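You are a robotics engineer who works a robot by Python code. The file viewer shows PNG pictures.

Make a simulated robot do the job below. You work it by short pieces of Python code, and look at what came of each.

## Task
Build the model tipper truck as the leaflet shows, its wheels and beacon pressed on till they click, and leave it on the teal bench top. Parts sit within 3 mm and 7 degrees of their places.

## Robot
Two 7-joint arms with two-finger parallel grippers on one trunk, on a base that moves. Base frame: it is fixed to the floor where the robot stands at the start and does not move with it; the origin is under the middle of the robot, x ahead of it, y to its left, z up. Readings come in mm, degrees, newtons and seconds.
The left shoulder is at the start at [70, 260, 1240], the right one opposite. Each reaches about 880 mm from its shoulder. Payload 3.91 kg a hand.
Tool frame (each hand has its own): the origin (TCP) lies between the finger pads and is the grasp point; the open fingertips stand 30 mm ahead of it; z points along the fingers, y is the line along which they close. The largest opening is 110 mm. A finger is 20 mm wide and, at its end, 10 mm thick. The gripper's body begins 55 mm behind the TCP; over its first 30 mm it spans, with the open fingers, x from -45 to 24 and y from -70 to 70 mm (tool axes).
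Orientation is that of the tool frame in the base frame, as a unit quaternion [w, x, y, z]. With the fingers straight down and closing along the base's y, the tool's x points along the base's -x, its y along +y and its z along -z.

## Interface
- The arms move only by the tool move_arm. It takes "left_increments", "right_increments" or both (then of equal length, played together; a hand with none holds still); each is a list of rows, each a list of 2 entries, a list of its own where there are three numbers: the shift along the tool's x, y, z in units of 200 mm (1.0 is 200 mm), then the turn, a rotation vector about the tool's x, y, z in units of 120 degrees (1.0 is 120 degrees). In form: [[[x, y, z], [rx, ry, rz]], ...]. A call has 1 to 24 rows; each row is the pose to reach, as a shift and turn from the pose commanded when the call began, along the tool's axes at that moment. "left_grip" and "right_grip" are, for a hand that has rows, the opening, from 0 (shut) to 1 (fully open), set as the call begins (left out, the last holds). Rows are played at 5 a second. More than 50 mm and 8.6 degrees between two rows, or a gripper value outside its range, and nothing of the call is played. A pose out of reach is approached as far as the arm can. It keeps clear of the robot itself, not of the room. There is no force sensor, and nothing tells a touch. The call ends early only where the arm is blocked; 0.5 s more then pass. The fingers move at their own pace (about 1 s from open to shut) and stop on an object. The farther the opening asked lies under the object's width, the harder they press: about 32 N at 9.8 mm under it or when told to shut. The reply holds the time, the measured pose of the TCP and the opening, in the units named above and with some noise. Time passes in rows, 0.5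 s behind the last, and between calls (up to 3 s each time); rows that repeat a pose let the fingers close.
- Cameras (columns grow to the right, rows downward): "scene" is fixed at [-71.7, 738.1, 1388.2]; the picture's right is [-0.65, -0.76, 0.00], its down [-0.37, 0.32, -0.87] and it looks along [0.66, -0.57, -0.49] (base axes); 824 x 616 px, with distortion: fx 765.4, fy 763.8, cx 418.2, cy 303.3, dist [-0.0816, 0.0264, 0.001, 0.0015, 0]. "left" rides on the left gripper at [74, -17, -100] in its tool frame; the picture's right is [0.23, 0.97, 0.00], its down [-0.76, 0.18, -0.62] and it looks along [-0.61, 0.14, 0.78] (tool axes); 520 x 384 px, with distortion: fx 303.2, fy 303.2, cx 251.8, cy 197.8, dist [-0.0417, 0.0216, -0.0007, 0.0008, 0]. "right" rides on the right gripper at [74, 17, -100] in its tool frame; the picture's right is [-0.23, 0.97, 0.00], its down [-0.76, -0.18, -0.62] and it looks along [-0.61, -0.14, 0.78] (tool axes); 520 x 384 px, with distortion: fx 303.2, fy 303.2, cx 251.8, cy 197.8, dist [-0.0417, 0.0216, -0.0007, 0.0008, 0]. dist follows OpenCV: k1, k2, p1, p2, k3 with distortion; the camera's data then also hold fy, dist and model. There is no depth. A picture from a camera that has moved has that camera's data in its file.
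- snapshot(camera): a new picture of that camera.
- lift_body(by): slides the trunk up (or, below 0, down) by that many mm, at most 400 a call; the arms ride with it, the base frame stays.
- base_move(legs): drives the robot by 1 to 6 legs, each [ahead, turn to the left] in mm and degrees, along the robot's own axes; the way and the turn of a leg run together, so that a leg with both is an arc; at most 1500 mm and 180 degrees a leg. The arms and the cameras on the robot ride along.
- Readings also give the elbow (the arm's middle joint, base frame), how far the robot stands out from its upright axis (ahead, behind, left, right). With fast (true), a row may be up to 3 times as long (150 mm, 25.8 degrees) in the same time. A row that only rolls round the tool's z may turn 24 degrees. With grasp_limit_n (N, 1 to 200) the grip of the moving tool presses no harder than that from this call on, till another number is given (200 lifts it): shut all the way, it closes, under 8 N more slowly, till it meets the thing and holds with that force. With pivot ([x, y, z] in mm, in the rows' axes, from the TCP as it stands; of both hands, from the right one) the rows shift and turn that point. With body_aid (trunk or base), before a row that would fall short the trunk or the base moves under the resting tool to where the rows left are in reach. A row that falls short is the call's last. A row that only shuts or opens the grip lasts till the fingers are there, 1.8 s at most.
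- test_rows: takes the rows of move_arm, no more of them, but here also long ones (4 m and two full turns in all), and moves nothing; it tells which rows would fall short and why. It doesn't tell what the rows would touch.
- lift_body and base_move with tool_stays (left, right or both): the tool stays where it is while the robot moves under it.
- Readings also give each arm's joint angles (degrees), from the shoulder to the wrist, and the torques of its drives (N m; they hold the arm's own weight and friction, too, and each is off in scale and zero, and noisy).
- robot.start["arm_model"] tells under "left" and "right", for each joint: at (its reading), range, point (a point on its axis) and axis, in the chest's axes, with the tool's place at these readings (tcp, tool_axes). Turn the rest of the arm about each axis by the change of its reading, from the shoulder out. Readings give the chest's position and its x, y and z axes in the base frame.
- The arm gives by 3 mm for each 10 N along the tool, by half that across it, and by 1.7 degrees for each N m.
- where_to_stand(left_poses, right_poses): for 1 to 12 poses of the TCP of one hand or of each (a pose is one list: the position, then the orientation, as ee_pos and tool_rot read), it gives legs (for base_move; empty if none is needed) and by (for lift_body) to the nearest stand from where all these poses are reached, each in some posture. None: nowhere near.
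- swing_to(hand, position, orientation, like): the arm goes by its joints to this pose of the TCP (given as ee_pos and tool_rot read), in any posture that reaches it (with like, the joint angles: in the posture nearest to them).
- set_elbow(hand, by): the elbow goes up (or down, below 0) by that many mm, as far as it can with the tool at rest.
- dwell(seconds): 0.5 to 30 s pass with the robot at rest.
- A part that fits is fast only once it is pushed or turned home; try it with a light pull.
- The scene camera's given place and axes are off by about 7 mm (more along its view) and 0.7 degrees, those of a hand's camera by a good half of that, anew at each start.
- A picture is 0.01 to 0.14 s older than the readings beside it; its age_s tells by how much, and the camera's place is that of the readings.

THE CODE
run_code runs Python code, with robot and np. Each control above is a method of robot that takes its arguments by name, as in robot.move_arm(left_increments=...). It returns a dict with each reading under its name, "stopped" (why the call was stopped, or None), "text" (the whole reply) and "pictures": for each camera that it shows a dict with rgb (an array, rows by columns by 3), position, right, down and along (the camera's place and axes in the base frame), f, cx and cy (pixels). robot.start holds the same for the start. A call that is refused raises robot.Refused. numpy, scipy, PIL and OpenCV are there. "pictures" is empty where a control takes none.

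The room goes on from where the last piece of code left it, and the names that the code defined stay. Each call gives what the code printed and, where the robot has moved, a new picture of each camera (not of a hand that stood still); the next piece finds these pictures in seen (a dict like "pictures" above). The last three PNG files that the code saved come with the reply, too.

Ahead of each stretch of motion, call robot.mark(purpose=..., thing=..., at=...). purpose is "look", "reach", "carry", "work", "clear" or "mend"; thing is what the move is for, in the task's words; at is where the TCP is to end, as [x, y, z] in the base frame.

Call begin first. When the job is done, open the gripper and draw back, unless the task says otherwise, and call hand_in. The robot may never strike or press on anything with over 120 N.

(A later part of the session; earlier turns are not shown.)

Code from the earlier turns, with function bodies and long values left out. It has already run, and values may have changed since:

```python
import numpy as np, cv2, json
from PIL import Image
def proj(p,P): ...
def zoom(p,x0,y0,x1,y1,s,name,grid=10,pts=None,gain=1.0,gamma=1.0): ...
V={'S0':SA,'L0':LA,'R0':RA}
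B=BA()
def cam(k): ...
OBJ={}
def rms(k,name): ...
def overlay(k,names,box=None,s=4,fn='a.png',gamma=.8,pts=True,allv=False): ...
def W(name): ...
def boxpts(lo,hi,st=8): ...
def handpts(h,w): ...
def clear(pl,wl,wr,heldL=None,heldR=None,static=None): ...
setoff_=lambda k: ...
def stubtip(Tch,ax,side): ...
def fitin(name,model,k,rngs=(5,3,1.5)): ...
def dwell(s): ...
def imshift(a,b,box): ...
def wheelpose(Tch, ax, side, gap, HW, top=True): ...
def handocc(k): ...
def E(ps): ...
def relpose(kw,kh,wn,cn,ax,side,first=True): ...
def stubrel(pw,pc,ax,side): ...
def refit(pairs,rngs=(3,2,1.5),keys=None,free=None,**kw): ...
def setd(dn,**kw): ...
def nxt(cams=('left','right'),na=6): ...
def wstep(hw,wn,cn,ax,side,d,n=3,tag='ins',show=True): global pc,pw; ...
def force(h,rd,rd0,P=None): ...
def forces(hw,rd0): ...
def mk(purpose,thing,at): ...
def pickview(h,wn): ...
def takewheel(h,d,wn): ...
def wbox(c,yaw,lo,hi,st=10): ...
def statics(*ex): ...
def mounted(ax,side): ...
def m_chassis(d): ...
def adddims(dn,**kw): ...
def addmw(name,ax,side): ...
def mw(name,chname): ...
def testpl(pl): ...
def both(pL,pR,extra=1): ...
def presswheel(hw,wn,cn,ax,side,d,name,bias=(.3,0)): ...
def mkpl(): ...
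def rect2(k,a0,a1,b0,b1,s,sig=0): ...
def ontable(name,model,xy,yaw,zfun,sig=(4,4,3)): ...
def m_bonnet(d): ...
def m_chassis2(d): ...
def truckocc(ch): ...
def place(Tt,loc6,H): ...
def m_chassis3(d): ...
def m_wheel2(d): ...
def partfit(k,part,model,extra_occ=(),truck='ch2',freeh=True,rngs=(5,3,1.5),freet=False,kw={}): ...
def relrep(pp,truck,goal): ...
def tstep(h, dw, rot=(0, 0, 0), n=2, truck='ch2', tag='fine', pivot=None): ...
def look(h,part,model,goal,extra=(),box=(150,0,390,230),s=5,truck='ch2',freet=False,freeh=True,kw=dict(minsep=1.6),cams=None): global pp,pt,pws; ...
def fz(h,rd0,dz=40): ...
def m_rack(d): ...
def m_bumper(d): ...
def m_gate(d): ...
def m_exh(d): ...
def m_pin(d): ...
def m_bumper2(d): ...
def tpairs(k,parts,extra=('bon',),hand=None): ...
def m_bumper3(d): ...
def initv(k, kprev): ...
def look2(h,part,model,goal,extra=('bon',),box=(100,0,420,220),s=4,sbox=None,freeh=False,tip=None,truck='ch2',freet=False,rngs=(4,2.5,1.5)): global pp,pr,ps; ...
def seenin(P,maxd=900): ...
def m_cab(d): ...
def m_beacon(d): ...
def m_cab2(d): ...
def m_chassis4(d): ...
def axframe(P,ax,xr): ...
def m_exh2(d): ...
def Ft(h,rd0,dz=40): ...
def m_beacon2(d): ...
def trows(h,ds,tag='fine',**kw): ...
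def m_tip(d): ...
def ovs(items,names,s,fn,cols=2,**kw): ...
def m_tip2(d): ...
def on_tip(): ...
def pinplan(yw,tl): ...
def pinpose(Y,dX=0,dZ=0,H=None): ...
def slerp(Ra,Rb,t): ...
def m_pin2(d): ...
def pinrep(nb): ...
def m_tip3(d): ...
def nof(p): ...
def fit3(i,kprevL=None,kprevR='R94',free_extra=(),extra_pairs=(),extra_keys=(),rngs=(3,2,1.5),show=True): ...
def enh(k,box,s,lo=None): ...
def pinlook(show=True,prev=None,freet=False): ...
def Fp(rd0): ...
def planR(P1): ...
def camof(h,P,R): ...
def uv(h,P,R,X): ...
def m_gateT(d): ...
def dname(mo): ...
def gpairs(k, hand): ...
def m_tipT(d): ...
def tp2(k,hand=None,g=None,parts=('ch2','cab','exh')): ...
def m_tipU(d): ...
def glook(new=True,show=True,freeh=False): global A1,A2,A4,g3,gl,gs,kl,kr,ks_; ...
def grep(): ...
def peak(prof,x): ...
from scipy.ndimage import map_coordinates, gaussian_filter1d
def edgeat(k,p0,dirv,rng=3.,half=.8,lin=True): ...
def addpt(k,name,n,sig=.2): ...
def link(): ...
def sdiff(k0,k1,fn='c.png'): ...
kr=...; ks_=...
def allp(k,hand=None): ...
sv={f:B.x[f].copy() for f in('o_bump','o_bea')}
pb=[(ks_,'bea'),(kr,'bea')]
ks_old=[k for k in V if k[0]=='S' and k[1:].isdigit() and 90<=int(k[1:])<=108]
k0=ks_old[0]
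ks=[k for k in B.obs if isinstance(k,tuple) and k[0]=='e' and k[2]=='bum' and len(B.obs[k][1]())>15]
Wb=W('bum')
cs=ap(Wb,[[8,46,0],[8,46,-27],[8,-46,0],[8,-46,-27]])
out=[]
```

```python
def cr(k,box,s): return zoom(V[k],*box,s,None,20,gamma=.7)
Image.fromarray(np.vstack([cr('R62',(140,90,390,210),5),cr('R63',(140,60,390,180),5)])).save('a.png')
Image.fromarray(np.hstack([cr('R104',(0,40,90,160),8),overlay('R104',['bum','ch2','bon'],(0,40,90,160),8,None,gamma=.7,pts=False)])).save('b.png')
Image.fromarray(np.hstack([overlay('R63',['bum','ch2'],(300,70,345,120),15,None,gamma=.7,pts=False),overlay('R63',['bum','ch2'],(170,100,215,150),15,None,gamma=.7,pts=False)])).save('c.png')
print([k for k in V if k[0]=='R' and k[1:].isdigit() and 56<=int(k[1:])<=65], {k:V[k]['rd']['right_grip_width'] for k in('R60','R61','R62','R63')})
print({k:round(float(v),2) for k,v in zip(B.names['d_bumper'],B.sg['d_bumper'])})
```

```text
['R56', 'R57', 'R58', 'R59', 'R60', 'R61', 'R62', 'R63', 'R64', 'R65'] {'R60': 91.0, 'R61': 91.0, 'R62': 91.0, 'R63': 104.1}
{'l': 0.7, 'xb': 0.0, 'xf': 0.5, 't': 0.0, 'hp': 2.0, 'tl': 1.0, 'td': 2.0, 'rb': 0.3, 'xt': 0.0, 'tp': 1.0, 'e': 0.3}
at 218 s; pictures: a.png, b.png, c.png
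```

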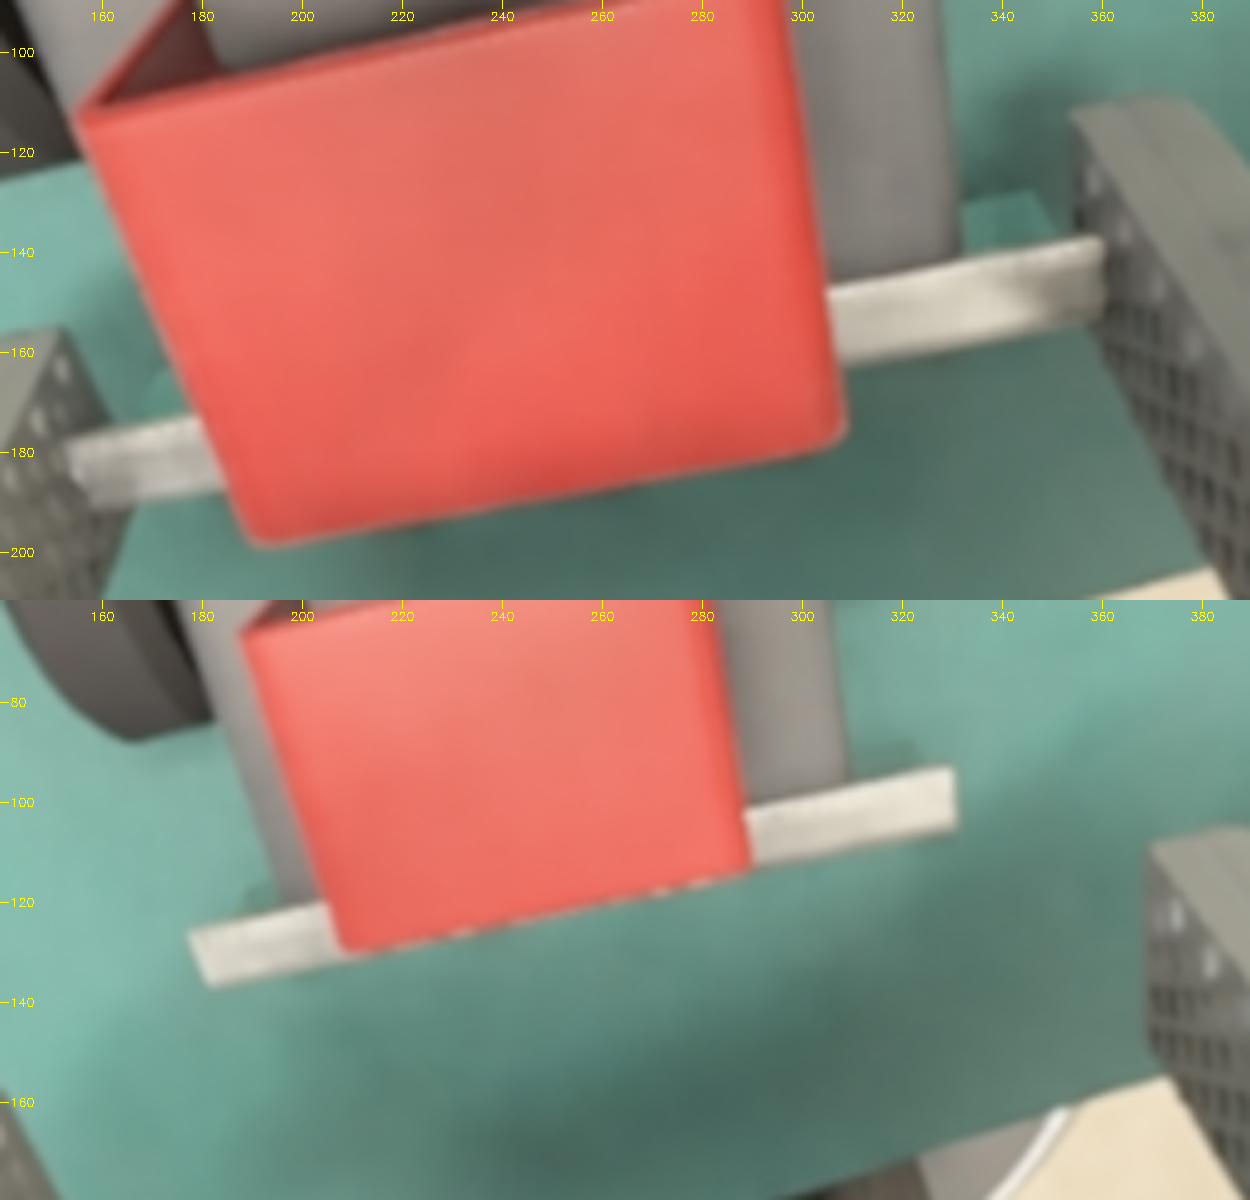

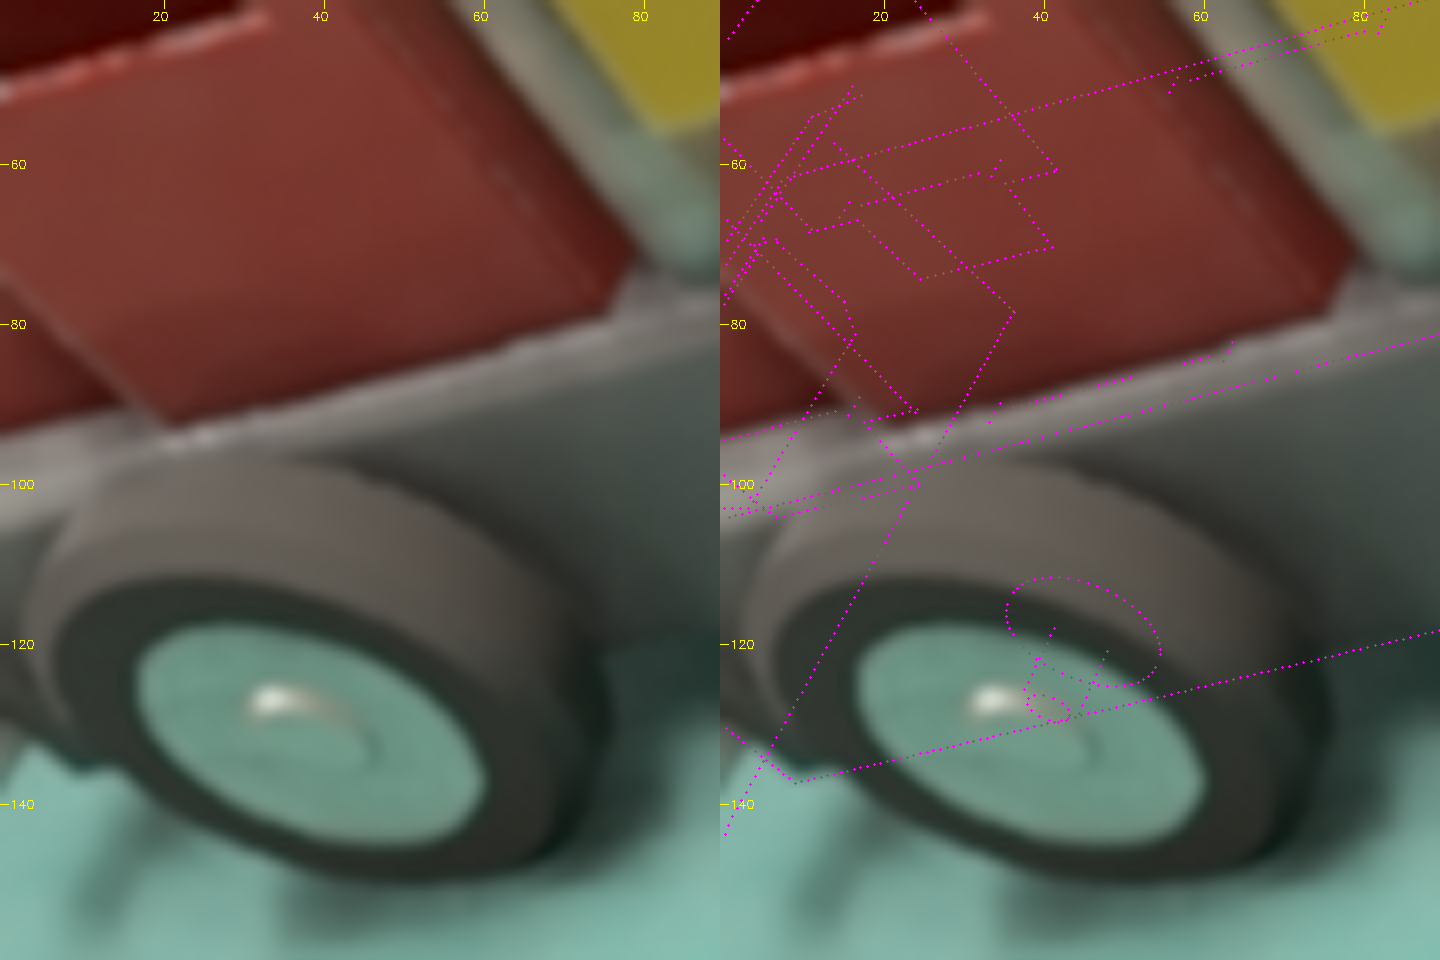

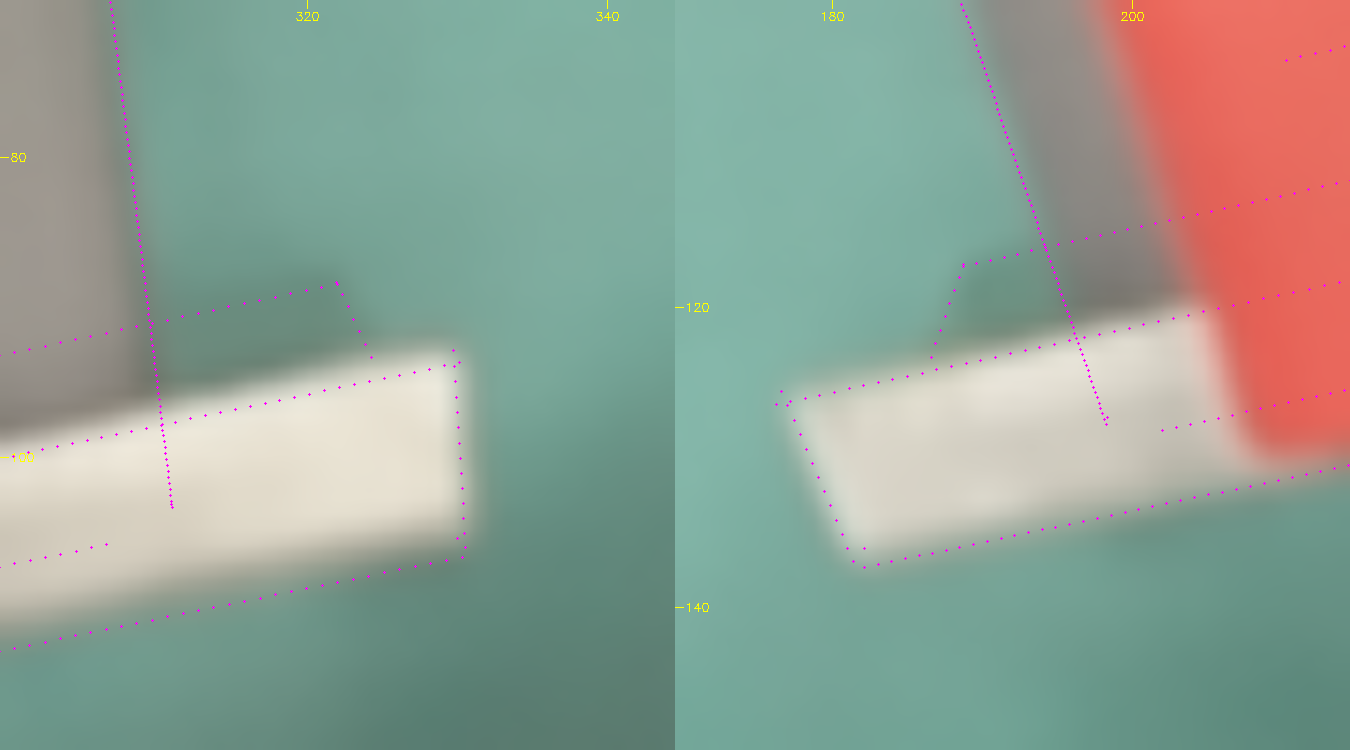

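```python
print([n for n in OBJ if 'bum' in n]); 
for k in('R60','R61','R62'):
    nm=[n for n in OBJ if 'bum' in n and n.endswith(k)]
    if nm: print(k,nm,to6(inv(W('ch2'))@W(nm[0])))
def profile(k,name,X0,X1,rng=9):
    c=cam(k); A,Bp=proj(c,ap(W(name),[X0,X1])); t=(Bp-A)/np.linalg.norm(Bp-A); n=np.array([-t[1],t[0]]); n*=np.sign(n[1]); s=np.arange(-rng,rng+.01,.25)
    Q=A+np.linspace(0,1,12)[None,:,None]*(Bp-A)+s[:,None,None]*n
    im=(V[k]['rgb'].astype(float)/255)**2.2
    pr=np.stack([map_coordinates(im[...,ch],[Q[...,1],Q[...,0]],order=3).mean(1) for ch in range(3)],1); return s,pr,(A+Bp)/2,n
def edge_off(k,name,X0,X1,rng=2.5):
    s,pr,m,n=profile(k,name,X0,X1,rng+1.5); g=np.linalg.norm(gaussian_filter1d(pr,2,axis=0,order=1,mode='nearest'),axis=1); ok=np.abs(s)<=rng
    return peak(g[ok],s[ok]),g[ok].max(),m,n
d=B.d('d_bumper')
def feats(y0,y1): return {'rear':([d['xb'],y0,1.2],[d['xb'],y1,1.2]),'front':([d['xf']-.4,y0,.6],[d['xf']-.4,y1,.6]),'low':([d['xf']-1.2,y0,1.2-d['hp']],[d['xf']-1.2,y1,1.2-d['hp']])}
for k in('R60','R61','R62','R63'):
    nm=([n for n in OBJ if 'bum' in n and n.endswith(k)] or ['bum'])[0] if k!='R63' else 'bum'
    for y0,y1 in((39.5,44),(-44,-41.5)):
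        o={f:edge_off(k,nm,*X) for f,X in feats(y0,y1).items()}; print(k,y0,{f:(round(v[0],2),round(v[1],4)) for f,v in o.items()})
```

```text
['bump@R56', 'bump@R57', 'bump@R58', 'bump@R59', 'bump@R60', 'bump@R61', 'bump@R62', 'bum']
R60 ['bump@R60'] [-5.36 -0.51  9.45 -0.17 -0.27  0.25]
R61 ['bump@R61'] [-4.89  0.22  6.77 -0.16 -0.27  0.26]
R62 ['bump@R62'] [-5.14 -0.37 -0.4  -0.25 -0.26  0.16]
R60 39.5 {'rear': (np.float64(1.75), np.float64(0.0852)), 'front': (np.float64(-2.39), np.float64(0.0098)), 'low': (np.float64(1.3), np.float64(0.0075))}
R60 -44 {'rear': (np.float64(1.62), np.float64(0.0489)), 'front': (np.float64(-0.5), np.float64(0.0191)), 'low': (np.float64(1.38), np.float64(0.0066))}
R61 39.5 {'rear': (np.float64(1.76), np.float64(0.0812)), 'front': (np.float64(-2.3), np.float64(0.0102)), 'low': (np.float64(1.32), np.float64(0.0082))}
R61 -44 {'rear': (np.float64(1.62), np.float64(0.0486)), 'front': (np.float64(-0.7), np.float64(0.0185)), 'low': (np.float64(1.4), np.float64(0.0055))}
R62 39.5 {'rear': (np.float64(1.76), np.float64(0.0781)), 'front': (np.float64(-2.37), np.float64(0.014)), 'low': (np.float64(1.35), np.float64(0.0088))}
R62 -44 {'rear': (np.float64(1.68), np.float64(0.0477)), 'front': (np.float64(-0.74), np.float64(0.0166)), 'low': (np.float64(11.5), np.float64(0.0045))}
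R63 39.5 {'rear': (np.float64(-0.09), np.float64(0.099)), 'front': (np.float64(-3.43), np.float64(0.0653)), 'low': (np.float64(-0.58), np.float64(0.0057))}
R63 -44 {'rear': (np.float64(0.65), np.float64(0.0556)), 'front': (np.float64(-1.35), np.float64(0.0508)), 'low': (np.float64(0.28), np.float64(0.0079))}
at 218 s; pictures: none, as the robot has not moved
```

Request:
hand_in()

```text
Handed in.
```

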